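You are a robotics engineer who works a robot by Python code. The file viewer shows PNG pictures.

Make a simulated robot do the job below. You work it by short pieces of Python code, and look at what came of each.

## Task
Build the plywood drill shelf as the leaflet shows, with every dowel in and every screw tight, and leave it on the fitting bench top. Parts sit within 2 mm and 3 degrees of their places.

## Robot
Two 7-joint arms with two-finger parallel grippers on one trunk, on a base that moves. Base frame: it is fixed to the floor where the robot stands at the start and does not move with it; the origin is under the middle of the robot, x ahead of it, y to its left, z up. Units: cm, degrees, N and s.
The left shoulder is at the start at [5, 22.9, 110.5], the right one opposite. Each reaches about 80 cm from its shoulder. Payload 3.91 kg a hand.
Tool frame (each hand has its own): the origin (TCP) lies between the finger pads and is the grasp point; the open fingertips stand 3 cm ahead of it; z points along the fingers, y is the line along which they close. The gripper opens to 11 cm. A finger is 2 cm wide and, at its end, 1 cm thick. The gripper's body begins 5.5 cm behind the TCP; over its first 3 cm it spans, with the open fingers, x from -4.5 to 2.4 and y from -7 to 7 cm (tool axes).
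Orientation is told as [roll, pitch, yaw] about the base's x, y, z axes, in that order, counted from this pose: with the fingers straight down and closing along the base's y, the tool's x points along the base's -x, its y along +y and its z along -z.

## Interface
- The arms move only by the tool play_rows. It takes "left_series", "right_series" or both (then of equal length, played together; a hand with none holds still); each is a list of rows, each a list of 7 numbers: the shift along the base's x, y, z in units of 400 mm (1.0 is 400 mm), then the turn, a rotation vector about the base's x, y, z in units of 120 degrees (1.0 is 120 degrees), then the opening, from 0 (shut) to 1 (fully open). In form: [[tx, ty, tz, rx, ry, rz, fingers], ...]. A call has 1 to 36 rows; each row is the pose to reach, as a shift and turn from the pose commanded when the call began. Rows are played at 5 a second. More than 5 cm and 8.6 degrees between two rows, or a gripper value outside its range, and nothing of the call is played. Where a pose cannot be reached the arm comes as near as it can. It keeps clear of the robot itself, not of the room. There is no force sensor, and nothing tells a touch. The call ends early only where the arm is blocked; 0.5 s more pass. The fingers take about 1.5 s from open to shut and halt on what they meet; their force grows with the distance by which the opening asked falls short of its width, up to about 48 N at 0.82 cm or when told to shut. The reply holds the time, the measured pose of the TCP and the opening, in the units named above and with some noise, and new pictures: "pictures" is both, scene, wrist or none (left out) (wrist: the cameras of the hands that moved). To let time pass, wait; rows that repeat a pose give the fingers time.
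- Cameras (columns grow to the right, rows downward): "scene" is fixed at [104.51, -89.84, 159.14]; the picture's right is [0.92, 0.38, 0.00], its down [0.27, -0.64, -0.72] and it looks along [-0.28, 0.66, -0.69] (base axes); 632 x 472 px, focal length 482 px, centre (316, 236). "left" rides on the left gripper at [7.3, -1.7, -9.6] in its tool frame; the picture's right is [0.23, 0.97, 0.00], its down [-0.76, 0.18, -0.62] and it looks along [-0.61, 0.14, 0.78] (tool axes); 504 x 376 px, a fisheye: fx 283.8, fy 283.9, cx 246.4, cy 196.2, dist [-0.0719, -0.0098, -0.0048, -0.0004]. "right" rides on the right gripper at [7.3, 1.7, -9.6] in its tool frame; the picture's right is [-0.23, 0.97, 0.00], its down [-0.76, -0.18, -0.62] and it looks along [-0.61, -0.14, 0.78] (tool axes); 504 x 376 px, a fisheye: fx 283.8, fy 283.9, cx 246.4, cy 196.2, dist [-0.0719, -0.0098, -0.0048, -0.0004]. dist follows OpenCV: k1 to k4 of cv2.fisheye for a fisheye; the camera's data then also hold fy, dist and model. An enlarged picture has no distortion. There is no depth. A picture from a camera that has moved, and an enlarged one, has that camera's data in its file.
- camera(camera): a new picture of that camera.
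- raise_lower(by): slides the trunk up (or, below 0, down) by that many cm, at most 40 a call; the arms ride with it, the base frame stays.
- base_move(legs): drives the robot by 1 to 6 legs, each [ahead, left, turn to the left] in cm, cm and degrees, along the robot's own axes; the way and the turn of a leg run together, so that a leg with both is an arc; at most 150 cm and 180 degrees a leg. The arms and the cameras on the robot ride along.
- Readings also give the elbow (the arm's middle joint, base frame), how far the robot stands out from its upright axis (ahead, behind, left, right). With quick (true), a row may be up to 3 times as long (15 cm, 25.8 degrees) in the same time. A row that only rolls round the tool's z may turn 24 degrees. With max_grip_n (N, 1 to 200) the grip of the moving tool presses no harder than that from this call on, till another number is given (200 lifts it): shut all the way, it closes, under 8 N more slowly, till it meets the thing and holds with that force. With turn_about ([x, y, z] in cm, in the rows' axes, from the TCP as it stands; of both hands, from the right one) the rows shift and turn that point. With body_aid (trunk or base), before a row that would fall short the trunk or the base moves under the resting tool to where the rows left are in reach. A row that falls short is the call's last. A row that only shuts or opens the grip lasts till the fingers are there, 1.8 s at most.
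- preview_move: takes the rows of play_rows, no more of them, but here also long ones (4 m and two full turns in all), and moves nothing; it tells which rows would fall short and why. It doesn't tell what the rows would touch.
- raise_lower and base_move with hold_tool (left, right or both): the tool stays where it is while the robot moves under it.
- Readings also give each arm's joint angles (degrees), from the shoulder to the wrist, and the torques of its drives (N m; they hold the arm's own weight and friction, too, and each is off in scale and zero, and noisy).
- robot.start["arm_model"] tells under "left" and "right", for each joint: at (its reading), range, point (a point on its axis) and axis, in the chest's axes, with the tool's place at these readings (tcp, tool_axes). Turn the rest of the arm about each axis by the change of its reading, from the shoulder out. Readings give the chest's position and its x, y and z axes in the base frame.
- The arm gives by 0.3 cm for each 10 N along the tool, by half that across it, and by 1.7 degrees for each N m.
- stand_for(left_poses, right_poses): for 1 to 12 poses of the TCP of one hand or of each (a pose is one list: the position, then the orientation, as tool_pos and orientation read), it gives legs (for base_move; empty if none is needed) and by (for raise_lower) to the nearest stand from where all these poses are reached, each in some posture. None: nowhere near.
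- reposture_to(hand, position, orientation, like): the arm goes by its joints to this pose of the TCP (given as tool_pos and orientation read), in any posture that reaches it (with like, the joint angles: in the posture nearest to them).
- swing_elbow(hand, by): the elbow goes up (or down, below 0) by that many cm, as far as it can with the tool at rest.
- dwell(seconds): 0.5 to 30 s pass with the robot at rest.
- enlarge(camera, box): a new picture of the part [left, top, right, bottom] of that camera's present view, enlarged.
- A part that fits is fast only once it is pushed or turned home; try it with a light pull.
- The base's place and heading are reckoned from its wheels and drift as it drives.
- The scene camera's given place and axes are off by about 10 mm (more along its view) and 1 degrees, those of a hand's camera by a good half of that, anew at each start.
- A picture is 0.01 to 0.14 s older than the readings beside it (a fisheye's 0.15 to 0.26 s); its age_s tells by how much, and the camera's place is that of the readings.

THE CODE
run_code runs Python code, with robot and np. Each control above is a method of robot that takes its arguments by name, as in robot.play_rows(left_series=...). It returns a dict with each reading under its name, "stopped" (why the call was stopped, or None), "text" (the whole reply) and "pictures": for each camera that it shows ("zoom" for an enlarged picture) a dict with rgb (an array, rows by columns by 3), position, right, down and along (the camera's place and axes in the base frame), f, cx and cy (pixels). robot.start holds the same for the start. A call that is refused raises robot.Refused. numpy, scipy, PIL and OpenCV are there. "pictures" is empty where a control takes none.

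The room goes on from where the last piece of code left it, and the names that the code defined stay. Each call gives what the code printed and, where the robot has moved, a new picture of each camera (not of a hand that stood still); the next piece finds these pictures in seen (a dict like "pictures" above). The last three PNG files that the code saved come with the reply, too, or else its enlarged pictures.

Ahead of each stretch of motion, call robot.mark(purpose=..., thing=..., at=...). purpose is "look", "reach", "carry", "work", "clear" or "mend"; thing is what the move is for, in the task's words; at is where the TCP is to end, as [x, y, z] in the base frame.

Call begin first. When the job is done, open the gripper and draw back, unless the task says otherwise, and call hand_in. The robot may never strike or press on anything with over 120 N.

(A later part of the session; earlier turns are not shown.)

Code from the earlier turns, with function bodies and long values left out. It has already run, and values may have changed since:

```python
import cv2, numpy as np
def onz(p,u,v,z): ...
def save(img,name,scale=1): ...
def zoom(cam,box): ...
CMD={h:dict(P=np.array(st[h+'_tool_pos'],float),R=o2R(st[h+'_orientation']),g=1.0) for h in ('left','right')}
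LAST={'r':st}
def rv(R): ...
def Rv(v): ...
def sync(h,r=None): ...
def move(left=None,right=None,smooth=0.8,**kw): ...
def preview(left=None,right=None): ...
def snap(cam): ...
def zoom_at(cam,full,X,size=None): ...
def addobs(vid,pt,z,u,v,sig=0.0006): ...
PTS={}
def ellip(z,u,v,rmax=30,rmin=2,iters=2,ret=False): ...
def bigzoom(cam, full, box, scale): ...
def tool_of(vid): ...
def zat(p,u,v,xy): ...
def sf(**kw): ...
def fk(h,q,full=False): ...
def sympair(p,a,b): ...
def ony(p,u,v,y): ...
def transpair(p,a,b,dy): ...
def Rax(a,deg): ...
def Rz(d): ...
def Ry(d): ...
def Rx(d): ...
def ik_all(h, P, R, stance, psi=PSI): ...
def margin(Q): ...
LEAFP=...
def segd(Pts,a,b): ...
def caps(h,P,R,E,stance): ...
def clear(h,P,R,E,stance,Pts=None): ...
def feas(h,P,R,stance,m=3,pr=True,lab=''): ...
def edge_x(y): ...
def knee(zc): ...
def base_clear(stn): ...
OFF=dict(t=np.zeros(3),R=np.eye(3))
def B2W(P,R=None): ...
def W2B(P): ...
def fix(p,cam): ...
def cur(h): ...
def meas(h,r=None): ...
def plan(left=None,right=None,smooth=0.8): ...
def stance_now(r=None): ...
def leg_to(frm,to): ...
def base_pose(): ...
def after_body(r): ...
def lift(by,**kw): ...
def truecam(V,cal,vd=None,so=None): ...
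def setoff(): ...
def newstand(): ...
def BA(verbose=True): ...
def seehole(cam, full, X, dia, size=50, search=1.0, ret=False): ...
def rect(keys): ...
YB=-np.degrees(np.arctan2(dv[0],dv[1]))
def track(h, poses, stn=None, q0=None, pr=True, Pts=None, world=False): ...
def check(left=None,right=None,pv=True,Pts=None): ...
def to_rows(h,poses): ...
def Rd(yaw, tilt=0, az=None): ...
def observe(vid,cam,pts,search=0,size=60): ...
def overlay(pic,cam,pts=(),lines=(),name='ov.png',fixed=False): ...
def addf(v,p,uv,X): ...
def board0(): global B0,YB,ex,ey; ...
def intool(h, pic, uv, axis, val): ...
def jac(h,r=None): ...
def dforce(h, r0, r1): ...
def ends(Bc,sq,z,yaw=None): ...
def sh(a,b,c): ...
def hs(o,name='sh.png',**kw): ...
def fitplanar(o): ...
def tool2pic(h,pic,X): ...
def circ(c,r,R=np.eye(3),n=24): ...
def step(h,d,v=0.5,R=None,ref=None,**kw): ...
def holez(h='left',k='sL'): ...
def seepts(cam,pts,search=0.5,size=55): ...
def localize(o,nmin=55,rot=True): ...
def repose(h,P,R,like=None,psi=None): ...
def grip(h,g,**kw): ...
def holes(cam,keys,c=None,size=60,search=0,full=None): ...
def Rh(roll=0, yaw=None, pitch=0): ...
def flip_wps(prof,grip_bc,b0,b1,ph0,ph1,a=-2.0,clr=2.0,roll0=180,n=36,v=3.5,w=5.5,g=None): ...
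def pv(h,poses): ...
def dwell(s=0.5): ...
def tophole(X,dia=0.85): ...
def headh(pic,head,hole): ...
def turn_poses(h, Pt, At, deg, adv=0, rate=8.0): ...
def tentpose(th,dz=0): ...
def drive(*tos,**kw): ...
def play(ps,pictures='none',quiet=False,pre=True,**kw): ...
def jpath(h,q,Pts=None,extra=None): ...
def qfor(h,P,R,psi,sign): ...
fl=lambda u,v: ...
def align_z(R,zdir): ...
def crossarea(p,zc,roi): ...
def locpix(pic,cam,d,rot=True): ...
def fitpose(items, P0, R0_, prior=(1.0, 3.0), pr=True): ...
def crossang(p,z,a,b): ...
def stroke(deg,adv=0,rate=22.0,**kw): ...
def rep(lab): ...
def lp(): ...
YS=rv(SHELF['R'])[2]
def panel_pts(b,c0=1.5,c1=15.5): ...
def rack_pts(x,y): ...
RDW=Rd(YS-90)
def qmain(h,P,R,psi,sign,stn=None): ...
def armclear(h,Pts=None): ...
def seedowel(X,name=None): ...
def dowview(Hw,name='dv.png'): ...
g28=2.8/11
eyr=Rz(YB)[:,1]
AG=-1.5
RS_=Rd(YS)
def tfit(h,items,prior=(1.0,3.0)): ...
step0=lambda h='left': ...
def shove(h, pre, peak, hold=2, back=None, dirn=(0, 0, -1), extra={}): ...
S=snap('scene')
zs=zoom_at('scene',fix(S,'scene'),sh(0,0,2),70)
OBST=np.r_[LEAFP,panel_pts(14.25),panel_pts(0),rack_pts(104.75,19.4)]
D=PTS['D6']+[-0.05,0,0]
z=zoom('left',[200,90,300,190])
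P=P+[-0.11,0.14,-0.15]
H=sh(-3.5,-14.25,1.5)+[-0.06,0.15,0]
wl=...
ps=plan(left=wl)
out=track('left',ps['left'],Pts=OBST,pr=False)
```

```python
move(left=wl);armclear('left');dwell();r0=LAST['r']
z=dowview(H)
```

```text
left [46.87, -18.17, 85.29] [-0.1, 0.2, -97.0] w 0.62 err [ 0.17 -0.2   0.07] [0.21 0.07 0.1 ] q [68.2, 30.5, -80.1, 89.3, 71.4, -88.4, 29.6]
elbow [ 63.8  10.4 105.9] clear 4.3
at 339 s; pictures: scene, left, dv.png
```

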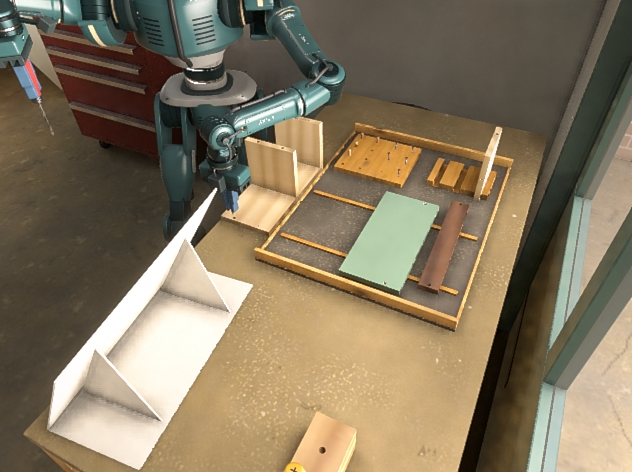

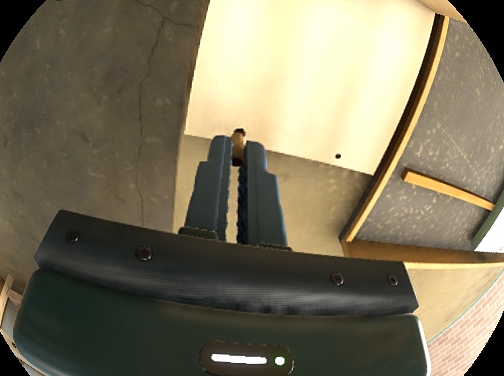

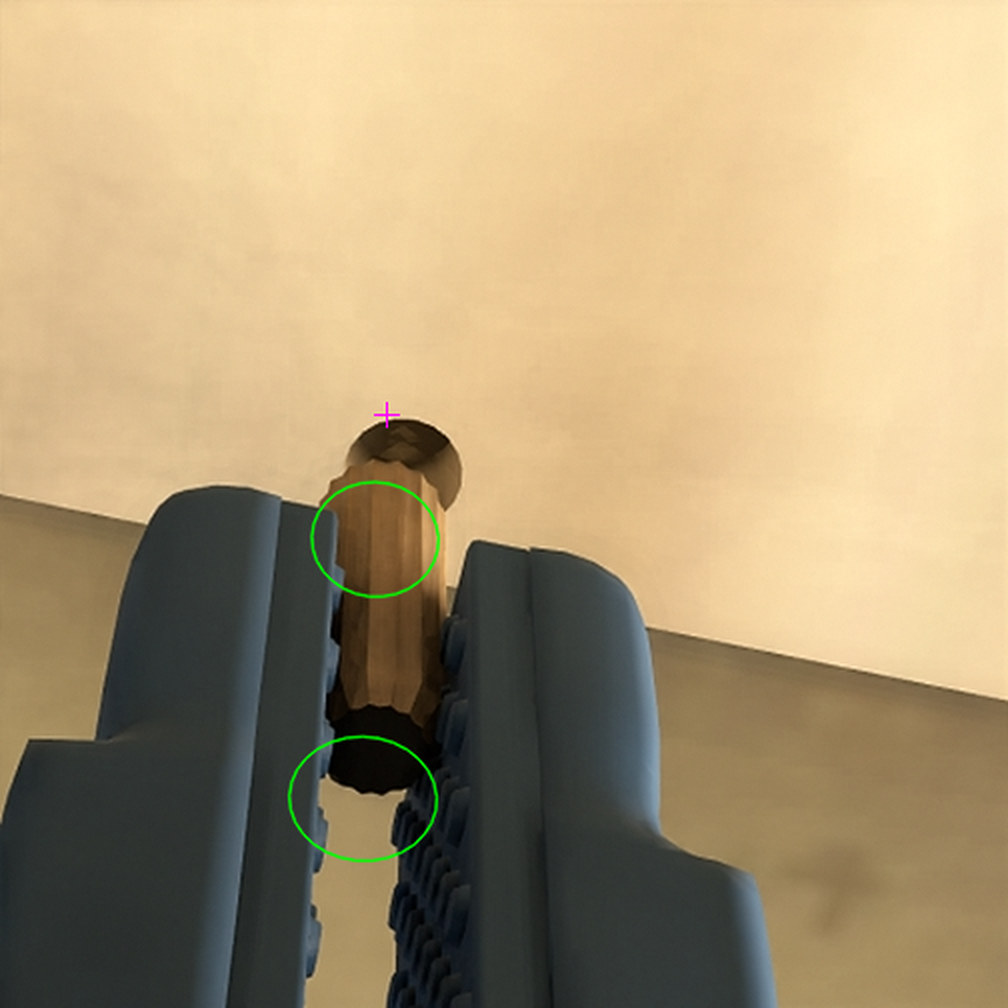

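```python
Pm,Rm=meas('left');ht=intool('left',z,(404/2,474/2),2,Pm[2]-79.32);dt=intool('left',z,(383/2,750/2),2,1.8);te=intool('left',z,(384/2,460/2),2,4.8);print(ht,dt,te, 'ref',intool('left',z,(381/2,493/2),2,4.7))
d=Rm@np.array([ht[0]-dt[0],ht[1]-(dt[1]-0.01),0]);print(d)
step('left',[d[0],d[1],-0.85],v=0.6);dwell();r0=LAST['r']
z=dowview(H)
```

```text
[-0.14  0.2   5.98] [0.27 0.06 1.8 ] [ 0.49 -0.04  4.8 ] ref [ 0.32 -0.02  4.7 ]
[ 0.13 -0.41 -0.  ]
left cmd [ 49.07 -16.    84.37] meas [ 49.11 -16.21  84.46] err [ 0.04 -0.21  0.09] rot [0.21 0.09 0.  ] w 0.62 F
at 340 s; pictures: scene, left, dv.png
```

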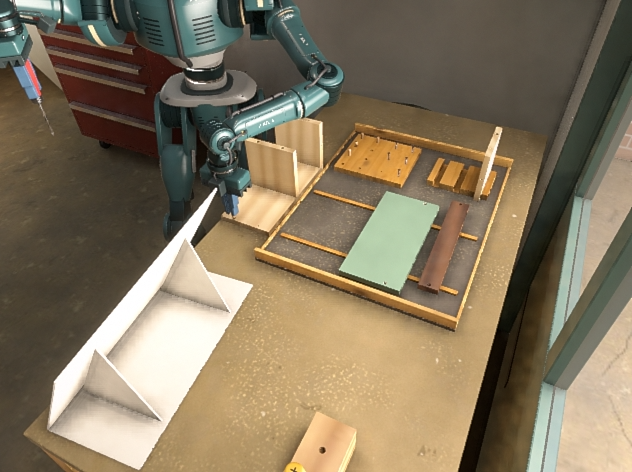

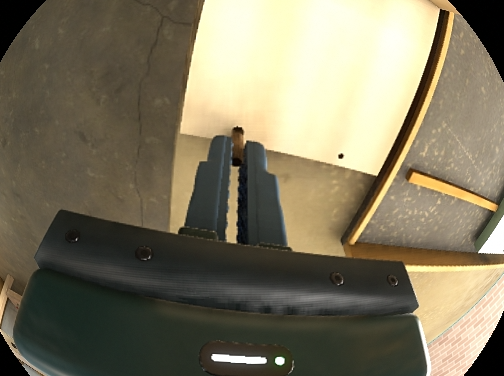

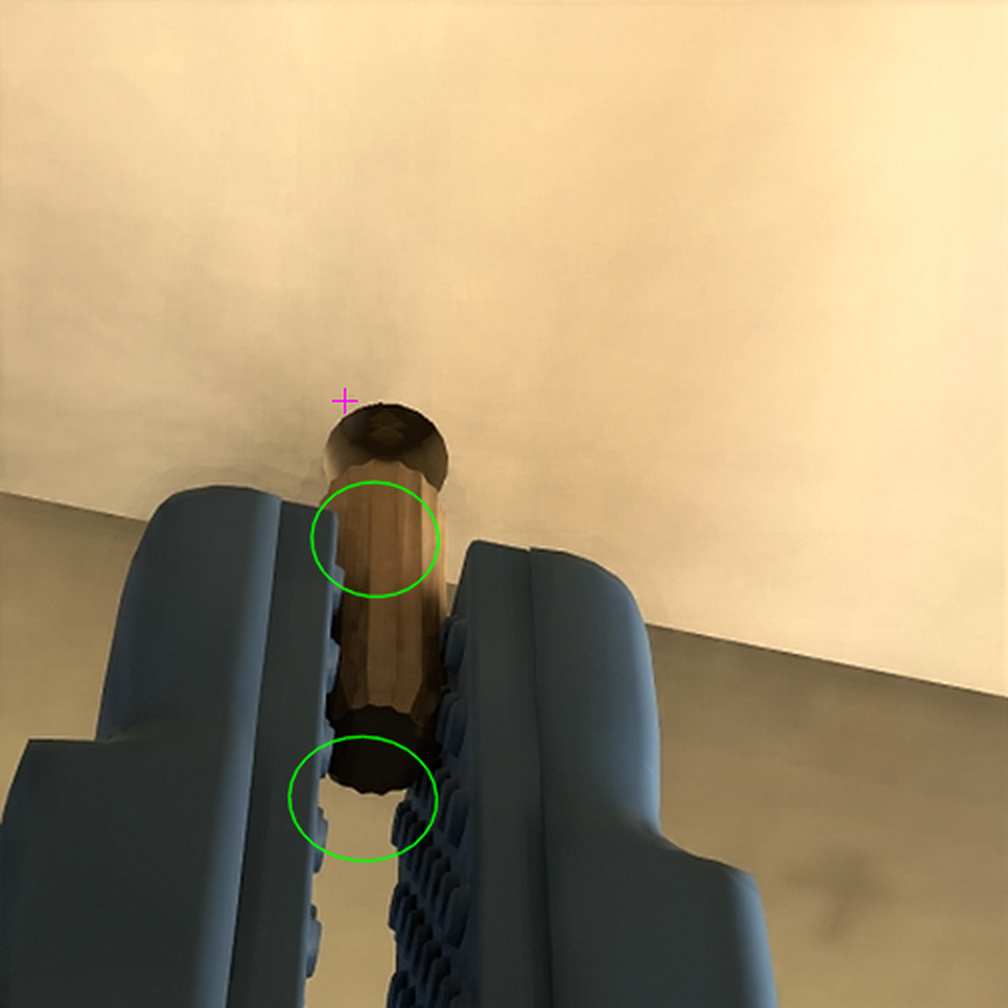

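```python
Pm,Rm=meas('left');ht=intool('left',z,(386/2,460/2),2,Pm[2]-79.32);print(ht)
d=Rm@np.array([ht[0]-0.22,ht[1]-0.05,0]);print(d);assert np.abs(d).max()<0.2
P,_=cur('left');P=P+d*[1,1,0]
robot.mark(purpose='work',thing='dowel',at=W2B(H+[0,0,3.0]).tolist())
zhome=79.32-1+4.8-0.08
move(left=[dict(P=P+[0,0,-0.1],v=0.3),dict(P=np.r_[P[:2],zhome-1.05],v=0.5)],smooth=0.3,quiet=True);dwell();step0()
z=dowview(H)
```

```text
[ 0.34 -0.    5.14]
[-0.04  0.12  0.  ]
cmd [ 49.02 -15.88  81.99] meas [ 49.1  -16.03  83.25] err [ 0.08 -0.15  1.26] rot [-0.11 -0.09  0.2 ] F [ -2.2  -3.9 -19.    0.2  -0.1  -0. ]
at 342 s; pictures: scene, left, dv.png
```

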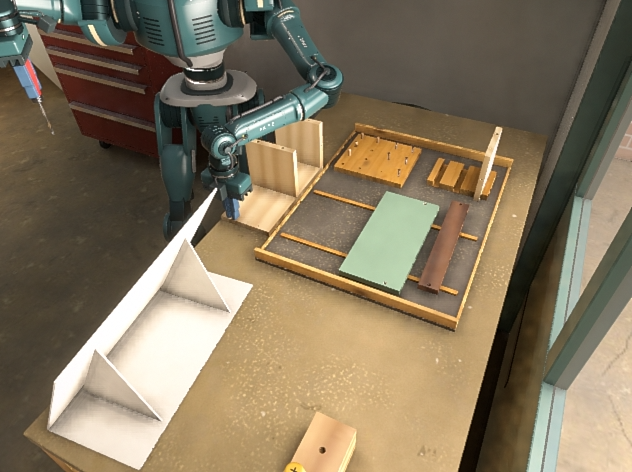

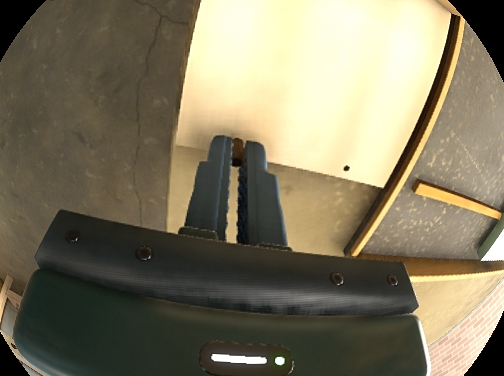

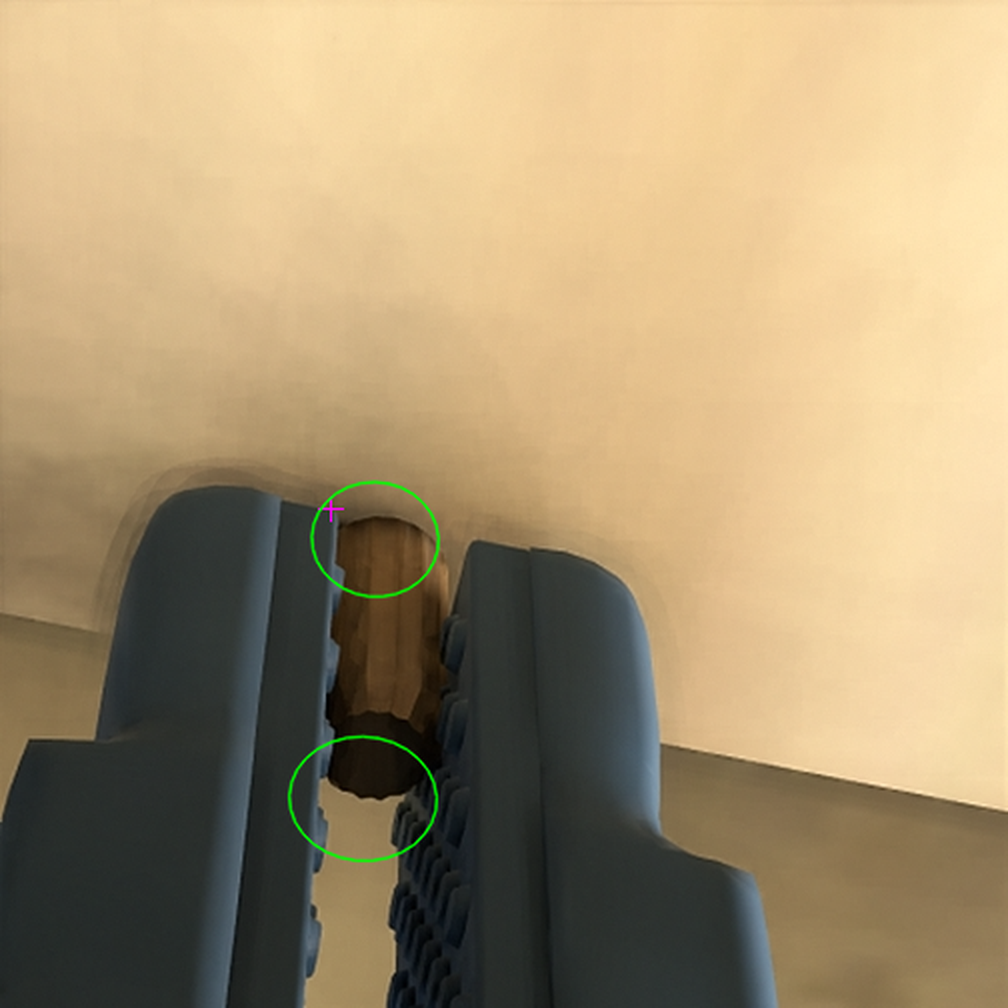

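```python
print('rim',intool('left',z,(386/2,517/2),0,0.6),'top',intool('left',z,(384/2,755/2),0,0.2))
stn=stance_now()
P3d=np.array([105.07,22.66,92.9]);C3=P3d-eyr*2.0
for tilt in (8,10,11,12,14):
    R=Rd(YB-90,tilt);G=C3+[0,0,-1.25]-1.75*R[:,2]
    for dz in (0,3.5): feas('left',G+[0,0,dz],R,stn,lab='t%d dz%.1f'%(tilt,dz))
sf=fix(snap('scene'),'scene')
for uv in ((546,140),(515,260),(477,430)): print('bench back',onz(sf,*uv,77.82))
for uv in ((511,162),(457,322)): print('tray back',onz(sf,*uv,81.6))
zs=zoom_at('scene',sf,[104,17,84],80);save(zs['rgb'],'s.png',2)
```

```text
rim [ 0.6  -0.03  3.84] top [0.2  0.08 1.86]
t8 dz0.0 left none best margin None
t8 dz3.5 left none best margin None
t10 dz0.0 left none best margin None
t10 dz3.5 left none best margin None
t11 dz0.0 left psi -180.0 175.0 57 best -180.0 [68.0, 57.0, 18.0, 16.0, -1.0, -84.0, -87.0] m 14 E [ 71.  25. 112.]
t11 dz3.5 left psi -180.0 175.0 58 best -180.0 [72.0, 58.0, 15.0, 19.0, -1.0, -88.0, -87.0] m 17 E [ 71.  25. 113.]
t12 dz0.0 left psi -180.0 175.0 57 best -180.0 [63.0, 56.0, 23.0, 23.0, -1.0, -86.0, -87.0] m 21 E [ 71.  25. 110.]
t12 dz3.5 left psi -180.0 175.0 57 best -180.0 [67.0, 57.0, 19.0, 24.0, -1.0, -90.0, -87.0] m 22 E [ 71.  25. 111.]
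t14 dz0.0 left psi -180.0 175.0 57 best -155.0 [53.0, 60.0, 7.0, 30.0, 23.0, -86.0, -80.0] m 28 E [ 71.  27. 108.]
t14 dz3.5 left psi -180.0 175.0 68 best -125.0 [62.0, 70.0, -30.0, 32.0, 52.0, -85.0, -74.0] m 30 E [ 71.  30. 112.]
bench back [119.2   49.96  77.82]
bench back [116.2   -3.97  77.82]
bench back [114.71 -47.32  77.82]
tray back [110.53  29.08  81.6 ]
tray back [107.08 -29.03  81.6 ]
at 342 s; pictures: s.png
```

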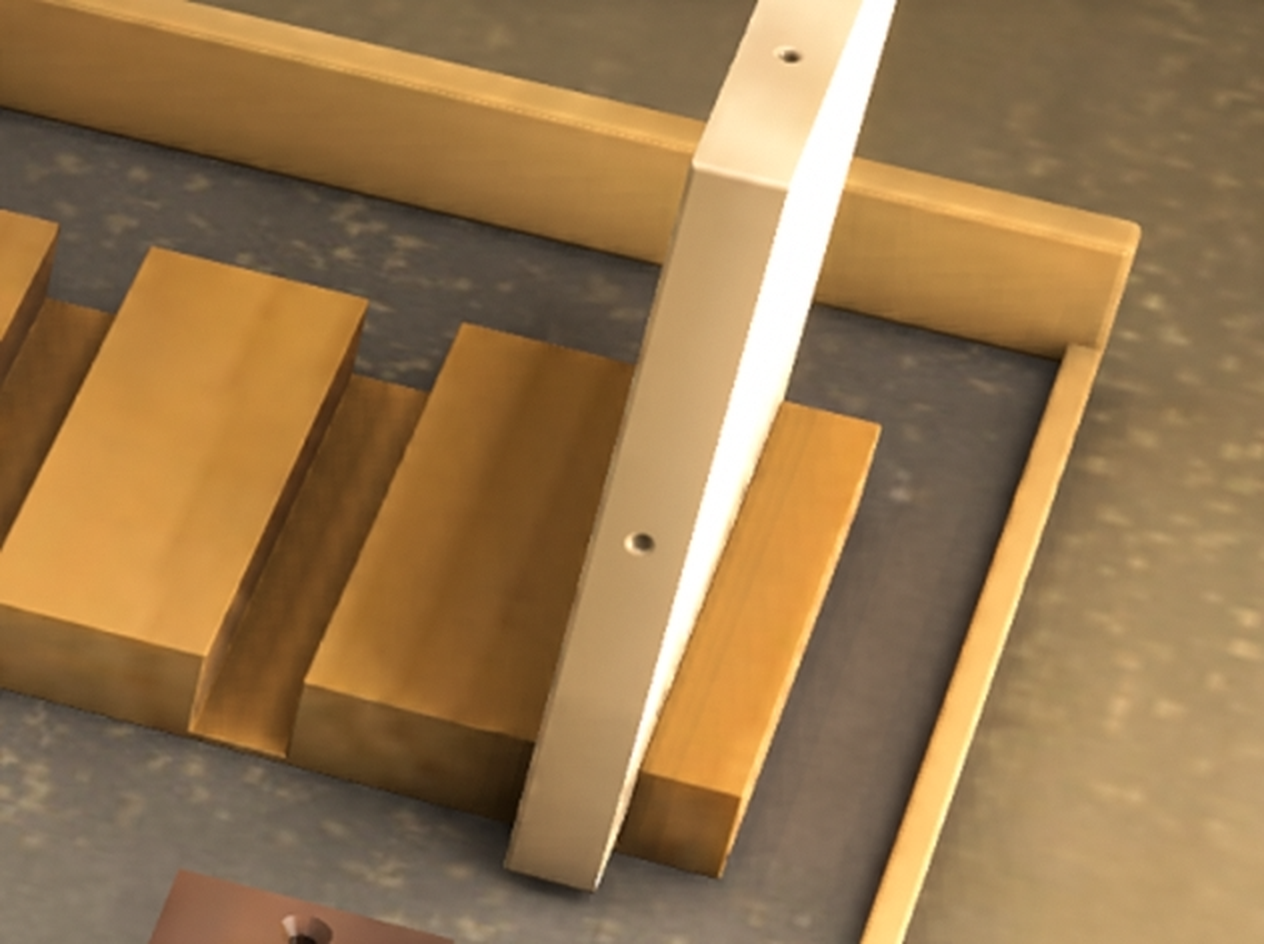

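```python
P,_=cur('left');CDR=P.copy()
R3=Rd(YB-90,12);G=C3+[0,0,-1.25]-1.75*R3[:,2]
robot.mark(purpose='clear',thing='dowel',at=W2B(P+[0,0,5]).tolist())
move(left=[dict(P=P+[0,0,1.15],v=1.2),dict(g=3.6/11,n=2)],smooth=0.3,quiet=True)
robot.mark(purpose='reach',thing='right side',at=W2B(G).tolist())
wl=[dict(P=P+[0,0,5.0],v=2),dict(P=P+[12,-0.5,9]),dict(P=np.array([73,-11,94.0])),dict(P=G+[-7,-3,5.0],R=R3,g=4/11),dict(P=G-3.8*R3[:,2],v=2.5)]
check(left=wl,Pts=OBST)
move(left=wl);armclear('left');dwell()
o=seepts('left',[('P3d',P3d,0.8),('P3s',P3d-7*eyr,0.4)],search=0.4,size=70)
save(np.concatenate([overlay(a['z'],'left',[a['X']],name=None) for a in o],1),'sh.png')
```

```text
left n 22 min margin 20.8 min clear 0.8 max jump 11 end q [69.0, 73.0, -49.0, 33.0, 65.0, -85.0, -71.0] E [ 71.5  30.7 113.2] psi -112.0
every row is in reach
left [103.57, 15.24, 97.16] [12.1, -0.1, -96.7] w 4.05 err [ 0.18 -0.15  0.08] [-0.11 -0.09  0.  ] q [76.8, 73.9, -64.7, 31.8, 73.5, -82.1, -70.7]
elbow [ 71.4  30.8 114.2] clear 0.8
left P3d 52 [104.97  22.81  92.9 ] d [-0.1   0.15  0.  ]
left P3s 58 [104.53  15.83  92.9 ] d [-0.09  0.16  0.  ]
at 349 s; pictures: scene, left, sh.png
```

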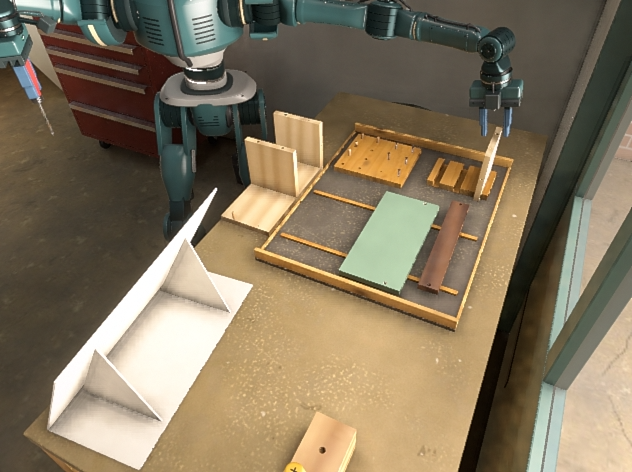

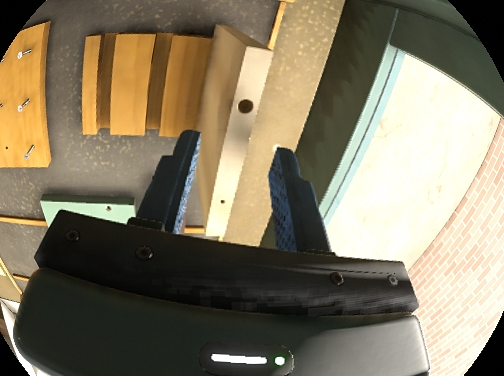

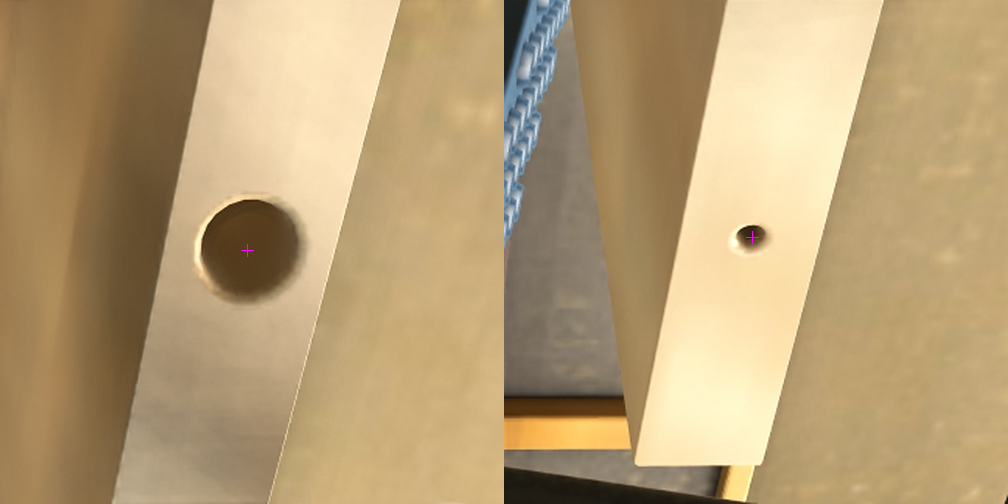

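```python
G=G+[-0.3,0.28,-0.1]
move(left=dict(P=G,v=1.6));r0=LAST['r']
grip('left',0.0,max_grip_n=18);dwell();step0()
S=snap('scene');zs=zoom_at('scene',fix(S,'scene'),[104,17,88],100);save(zs['rgb'],'s.png')
```

```text
left [104.01, 15.43, 93.35] [12.0, 0.0, -96.6] w 4.05 err [ 0.12 -0.17  0.09] [ 0.  -0.   0.1] q [71.5, 71.2, -63.9, 26.5, 76.3, -76.9, -73.1]
left [103.81, 15.39, 93.33] [11.4, 0.0, -96.7] w 1.91 err [-0.08 -0.21  0.07] [0.07 0.6  0.  ] q [71.9, 70.7, -63.6, 25.6, 75.8, -77.7, -73.7]
cmd [104.28  20.97  93.26] meas [104.21  20.76  93.33] err [-0.07 -0.21  0.07] rot [0.04 0.6  0.  ] F [-0.3  0.2  0.4 -0.1 -0.7 -0. ]
at 355 s; pictures: scene, left, s.png
```

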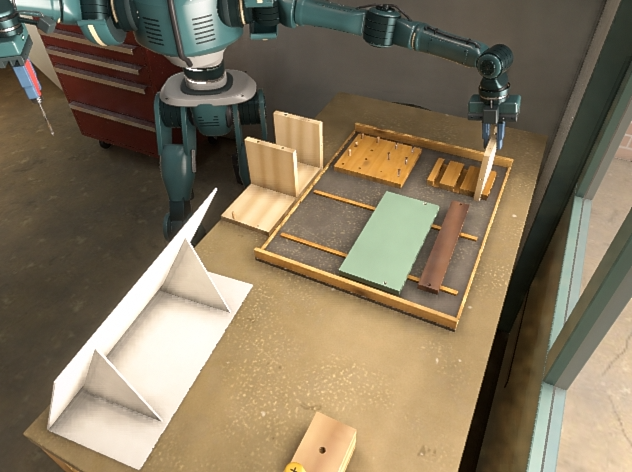

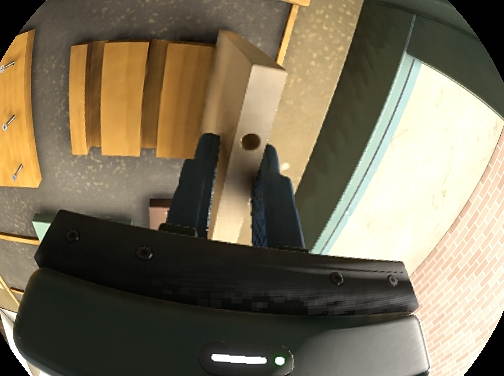

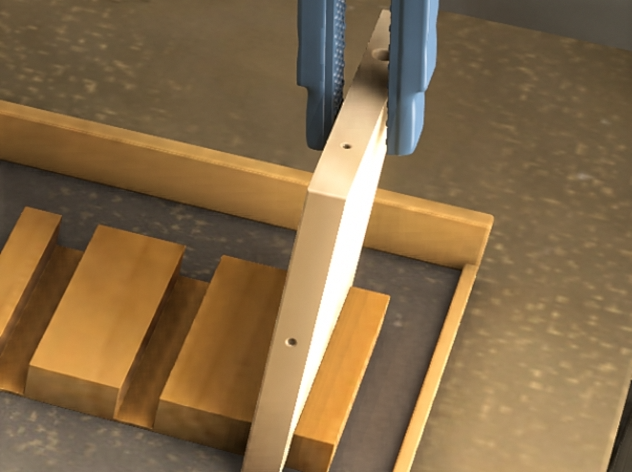

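```python
robot.mark(purpose='carry',thing='right side',at=W2B(sh(-1.5,-14.25,16)).tolist())
P,_=cur('left');exr=Rz(YB)[:,0]
move(left=[dict(P=P-0.75*exr+[0,0,0.9],v=0.6),dict(P=P-2.0*exr+[0,0,2.1],v=0.7),dict(P=P-4.5*exr+[0,0,4.6],v=1.5)],smooth=0.4);dwell();step0()
full=snap('left');z=bigzoom('left',full,[190,0,320,250],4);save(z['rgb'],'g.png')
```

```text
left [99.42, 16.0, 97.97] [12.1, 0.3, -96.3] w 1.48 err [-0.   -0.12  0.11] [ 0.29 -0.13  0.4 ] q [66.9, 86.2, -62.7, 56.4, 79.6, -82.6, -57.4]
cmd [99.79 21.26 97.86] meas [99.86 21.16 97.99] err [ 0.07 -0.1   0.13] rot [ 0.49 -0.13  0.3 ] F [ 1.3  0.2  6.1 -0.   0.4  0. ]
at 357 s; pictures: scene, left, g.png
```

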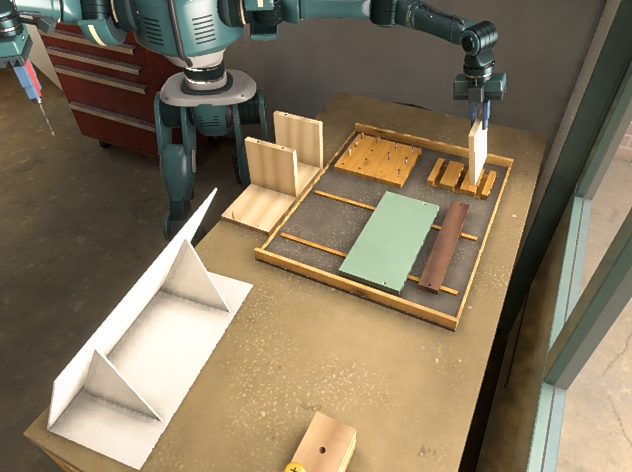

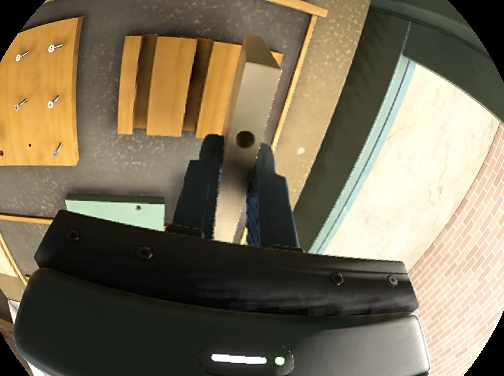

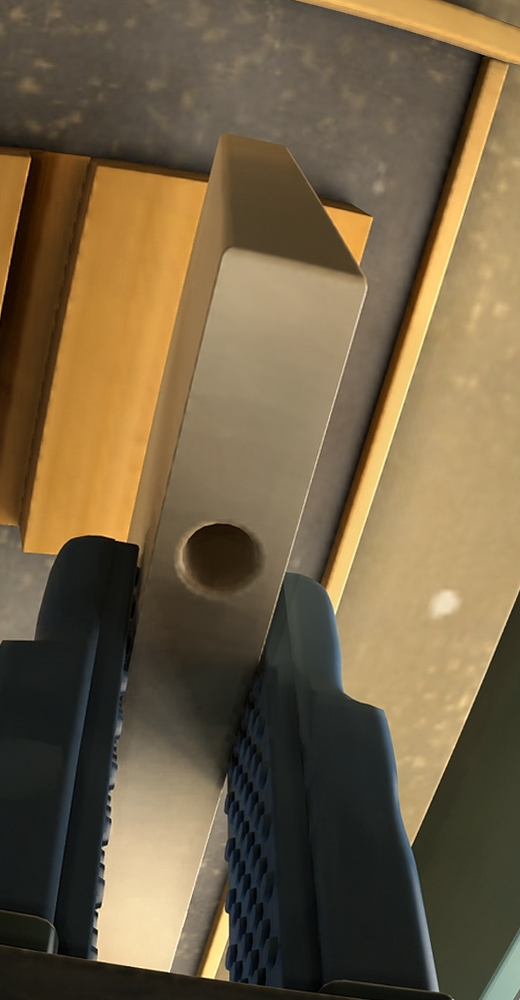

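```python
tp=tool2pic('left',z,None)
its=[(tp,(222,245),(3.5,-.75,0)),(tp,(368,274),(3.5,.75,0)),(tp,(220,133),(3.5,-.75,14)),(tp,(289,146),(3.5,.75,14)),(tp,(221,558),(0,0,0)),(tp,(172,968),((0,.75,0),(1,0,0))),(tp,(160,515),((0,-.75,0),(1,0,0)))]
Pp,Rp=fitpose(its,np.array([2,0.03,0.6]),np.eye(3),prior=(0.5,2.0));print(Pp,rv(Rp),'bottom hole',Pp+Rp@[0,0,14])
T=sh(-1.5,-14.25,1.5)+[-0.05,0.15,14.6]
P,_=cur('left')
wl=[dict(P=P+[-9,-2,1.6],R=Rd(YB-88,3)),dict(P=np.array([80,2,99.6]),R=Rd(-50)),dict(P=np.array([68,-15.5,99.0]),R=RS_),dict(P=T+[2,0,3.9]),dict(P=T+[0,0,3.3],R=RS_,v=2)]
ps=plan(left=wl);out=track('left',ps['left'],Pts=OBST[:-24]);preview(left=wl)
Lp=np.r_[panel_pts(14.25),panel_pts(0),LEAFP];mn=9e9;zm=[]
for P,R,g in ps['left']:
    P,R=B2W(P,R);pp=np.array([P+R@np.array([x,0,zz]) for x in np.linspace(-8.5,5.5,8) for zz in (14.6,7,0)]);zm.append(pp[:,2].min())
    mn=min(mn,np.linalg.norm(pp[:,None]-Lp[None],axis=2).min())
print('panel clearance',mn,np.round(zm,1))
```

```text
fit d [ 0.16 -0.01  0.16 -0.03  0.   -0.17] rms mm 0.12 sd [0.02 0.01 0.07 0.08 0.09 0.14]
[2.16 0.02 0.76] [-0.03  0.   -0.17] bottom hole [ 2.16  0.03 14.76]
left n 21 min margin 4.7 min clear 8.1 max jump 20 end q [69.0, 30.0, -60.0, 93.0, 72.0, -109.0, 117.0] E [ 64.1   9.7 107. ] psi -116.0
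every row is in reach
panel clearance 8.352589159961619 [83.8 84.3 84.7 84.9 84.9 84.9 84.9 85.  85.  84.9 84.8 84.7 84.6 84.5 84.4 84.3 84.  83.7 83.3 82.9 82.6]
at 357 s; pictures: scene
```

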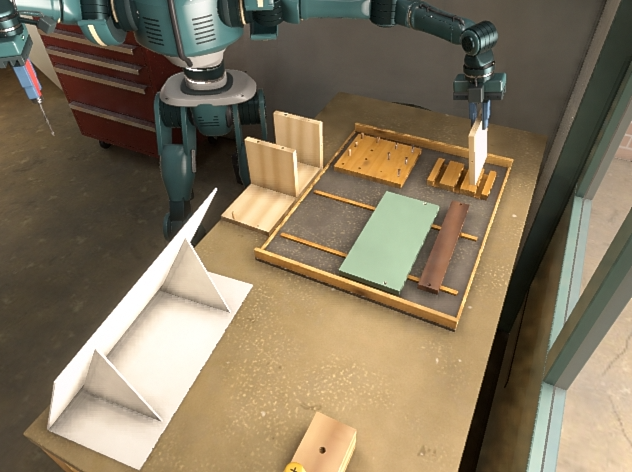

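```python
T=sh(-1.34,-14.25,1.5)+[-0.05,0.05,14.7]
wl[-2]['P']=T+[2,0,3.9];wl[-1]['P']=T+[0,0,3.2]
move(left=wl,max_grip_n=200);armclear('left');dwell();r0=LAST['r']
full=snap('left');z=bigzoom('left',full,[190,0,320,250],4);save(z['rgb'],'g.png')
ff=fix(full,'left')
ms=[(-7,-15,1.5),(-7,-0.75,1.5),(7,-0.75,1.5),(-3.5,0,15.5),(3.5,0,15.5),(-7,13.5,1.5)]
zc=[zoom_at('left',ff,sh(*m),40) for m in ms]
def six(zc,ms,cam='left',name='sh.png'):
    ims=[overlay(q,cam,[sh(*m)],name=None) for q,m in zip(zc,ms)]
    while len(ims)%3: ims.append(ims[0]*0)
    save(np.concatenate([np.concatenate(ims[i:i+3],1) for i in range(0,len(ims),3)],0),name)
six(zc,ms)
```

```text
left [48.83, -18.51, 97.35] [0.0, 0.3, -7.1] w 1.43 err [-0.01 -0.17  0.13] [0.04 0.3  0.  ] q [75.6, 32.1, -69.2, 91.6, 78.1, -102.9, 117.9]
elbow [ 64.8  10.  110. ] clear 11.1
at 362 s; pictures: scene, left, g.png, sh.png
```

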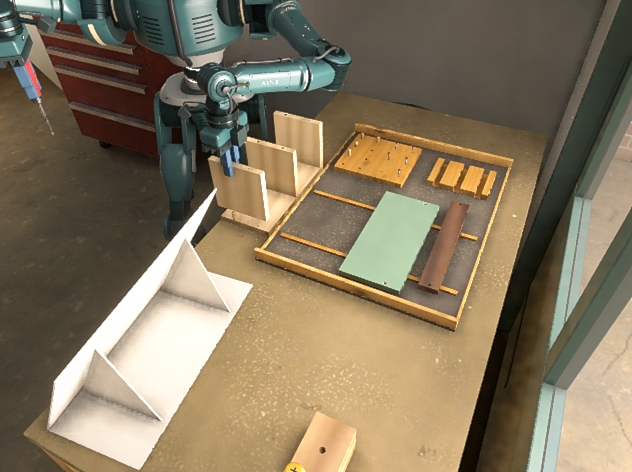

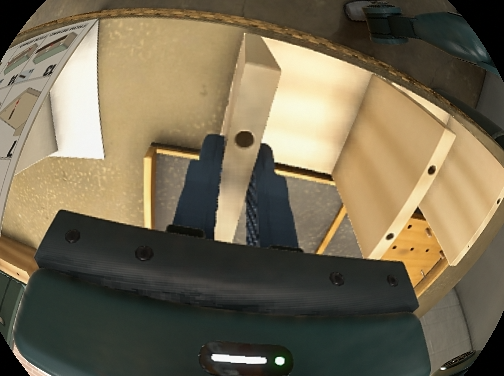

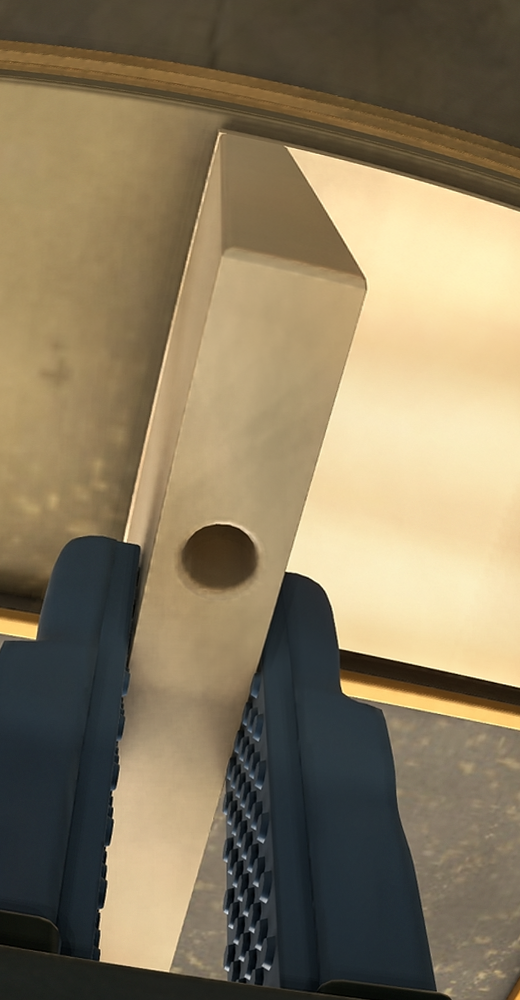

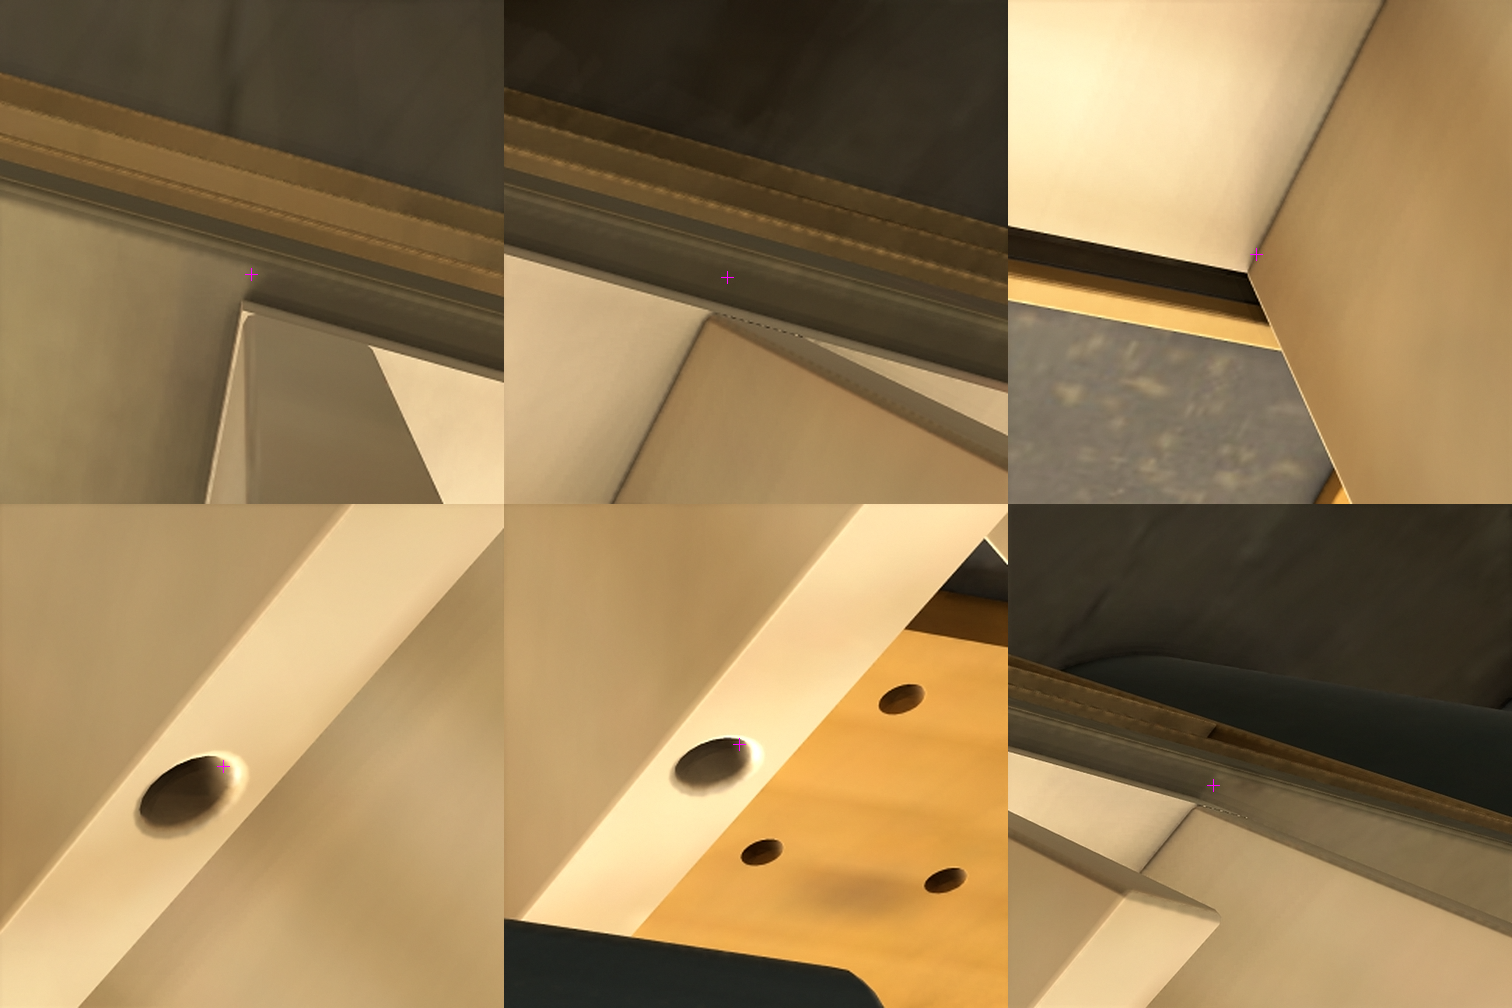

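```python
its=[(zc[0],(241,310),ms[0]),(zc[1],(207,313),ms[1]),(zc[2],(239,272),ms[2]),(zc[3],(192,290),ms[3]),(zc[4],(213,262),ms[4]),(zc[5],(190,301),ms[5]),(zc[5],(120,387),(-7,-.75,15.5)),(zc[5],(214,408),(-7,.75,15.5)),(z,(125,535),((0,-15,1.5),(1,0,0)))]
Pt,Rt=tfit('left',its)
for m in [(-3.5,-14.25,3.5),(3.5,-14.25,1.5),(-7,-15,1.5)]: print(m,Pt+Rt@np.array(m))
print('rot',rv(Rt@np.diag([-1,1,-1.])))
tp=tool2pic('left',z,None);t0=tool2pic('left',zc[0],None)
its=[(tp,(222,246),(3.5,-.75,0)),(tp,(368,275),(3.5,.75,0)),(t0,(245,315),(3.5,-.75,14)),(t0,(371,345),(3.5,.75,14)),(tp,(221,558),(0,0,0)),(tp,(172,968),((0,.75,0),(1,0,0))),(tp,(160,515),((0,-.75,0),(1,0,0)))]
Pp,Rp=fitpose(its,np.array([2.16,0.02,0.76]),np.eye(3),prior=(0.1,1.0));print(Pp,rv(Rp),'bottom hole',Pp+Rp@[0,0,14],Pp+Rp@[-7,0,14])
```

```text
fit d [-0.24 -0.07 -0.07 -0.15 -0.07  0.28] rms mm 0.24 sd [0.01 0.01 0.02 0.06 0.05 0.05]
(-3.5, -14.25, 3.5) [ 1.9   0.04 16.03]
(3.5, -14.25, 1.5) [-5.11  0.01 17.99]
(-7, -15, 1.5) [ 5.39 -0.68 18.06]
rot [-0.15 -0.37  0.28]
fit d [-0.01  0.01  0.04  0.09  0.01 -0.17] rms mm 0.14 sd [0.02 0.01 0.06 0.08 0.09 0.14]
[2.15 0.03 0.8 ] [ 0.09  0.01 -0.17] bottom hole [ 2.15  0.01 14.8 ] [-4.85  0.03 14.8 ]
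at 362 s; pictures: none, as the robot has not moved
```

```python
P,R=cur('left');Rc=(Rt@np.diag([-1,1,-1.]))@Rp.T;Rc=Rv(rv(Rc)*[0.5,0.7,1])
dow=Pt+Rt@np.array([-3.5,-14.25,3.5]);hole=Pp+Rp@[0,0,14]
Pn=P+R@(dow-Rc@hole);Rn=R@Rc;print(Pn-P,rv(Rc))
robot.mark(purpose='work',thing='right side',at=W2B(sh(-3.3,-14.25,15.5-5.4)).tolist())
move(left=[dict(P=Pn+[0,0,0.55],R=Rn,v=0.5),dict(P=Pn+[0,0,-1.85],v=0.45)],smooth=0.3,quiet=True);dwell();step0()
S=snap('scene');zs=zoom_at('scene',fix(S,'scene'),sh(0,-14,3),90);save(zs['rgb'],'s.png')
full=snap('left');z=bigzoom('left',full,[190,0,320,250],4);save(z['rgb'],'g.png')
```

```text
[ 0.18 -0.02 -1.23] [-0.12 -0.27  0.45]
cmd [ 51.28 -15.86  94.14] meas [ 51.39 -16.08  95.12] err [ 0.1  -0.22  0.98] rot [0.   0.27 0.15] F [ -2.    0.7 -15.5  -0.6  -0.3   0.1]
at 365 s; pictures: scene, left, s.png, g.png
```

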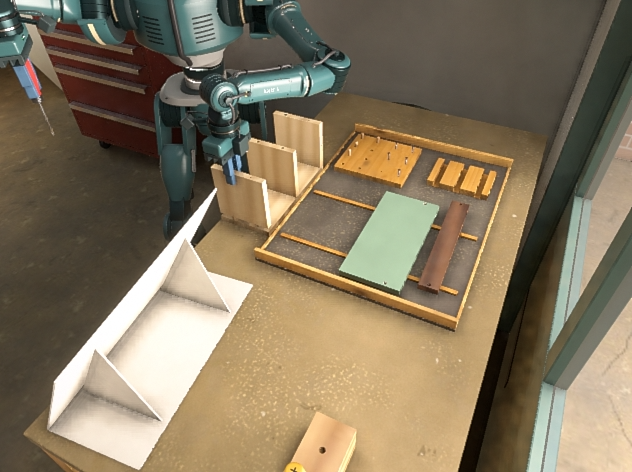

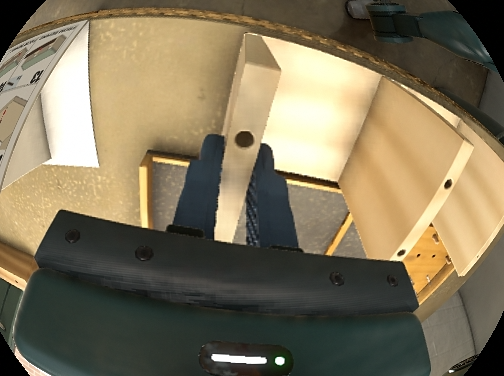

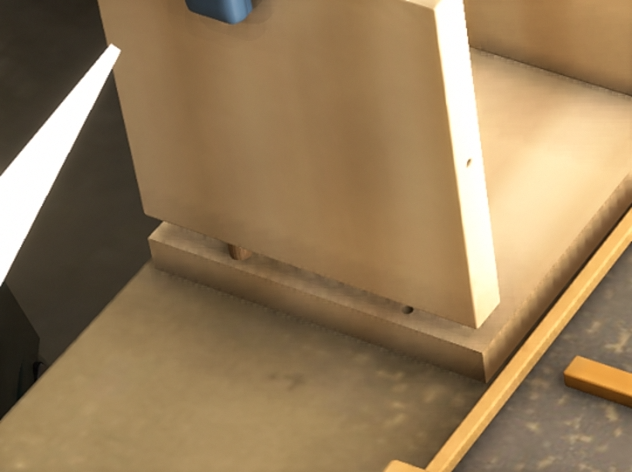

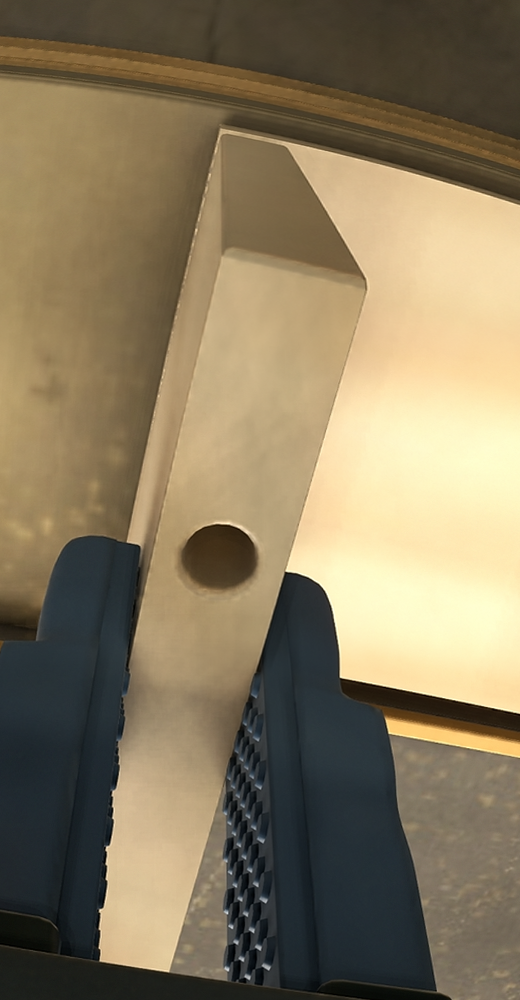

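```python
P,R=cur('left');P1=P+[0,0,0.85];P2=P1+R[:,0]*1.95;P2[2]=89.0
move(left=[dict(P=P1,v=1.0),dict(g=2.3/11,n=2),dict(P=P2,v=2.2),dict(g=0.0,n=3)],smooth=0.4,quiet=True);r0=LAST['r'];step0()
step('left',[0,0,-3.3],v=0.55,ref=r0);dwell();step0()
S=snap('scene');zs=zoom_at('scene',fix(S,'scene'),sh(0,-14,2),70);save(zs['rgb'],'s.png',2)
full=snap('left');z=bigzoom('left',full,[190,20,320,250],4);save(z['rgb'],'g.png')
```

```text
cmd [ 49.34 -15.7   89.  ] meas [ 49.48 -15.95  89.15] err [ 0.14 -0.25  0.15] rot [-0.1   0.27  0.15] F [0. 0. 0. 0. 0. 0.]
left cmd [ 49.34 -15.7   85.7 ] meas [ 49.42 -15.83  87.99] err [ 0.08 -0.13  2.29] rot [-0.11  0.07  0.05] w 1.46 F [ -3.8  -6.1 -37.5]
cmd [ 49.34 -15.7   85.7 ] meas [ 49.41 -15.83  87.99] err [ 0.07 -0.13  2.29] rot [-0.11  0.07  0.15] F [ -2.9  -5.5 -36.6  -0.4  -0.2   0. ]
at 369 s; pictures: scene, left, s.png, g.png
```

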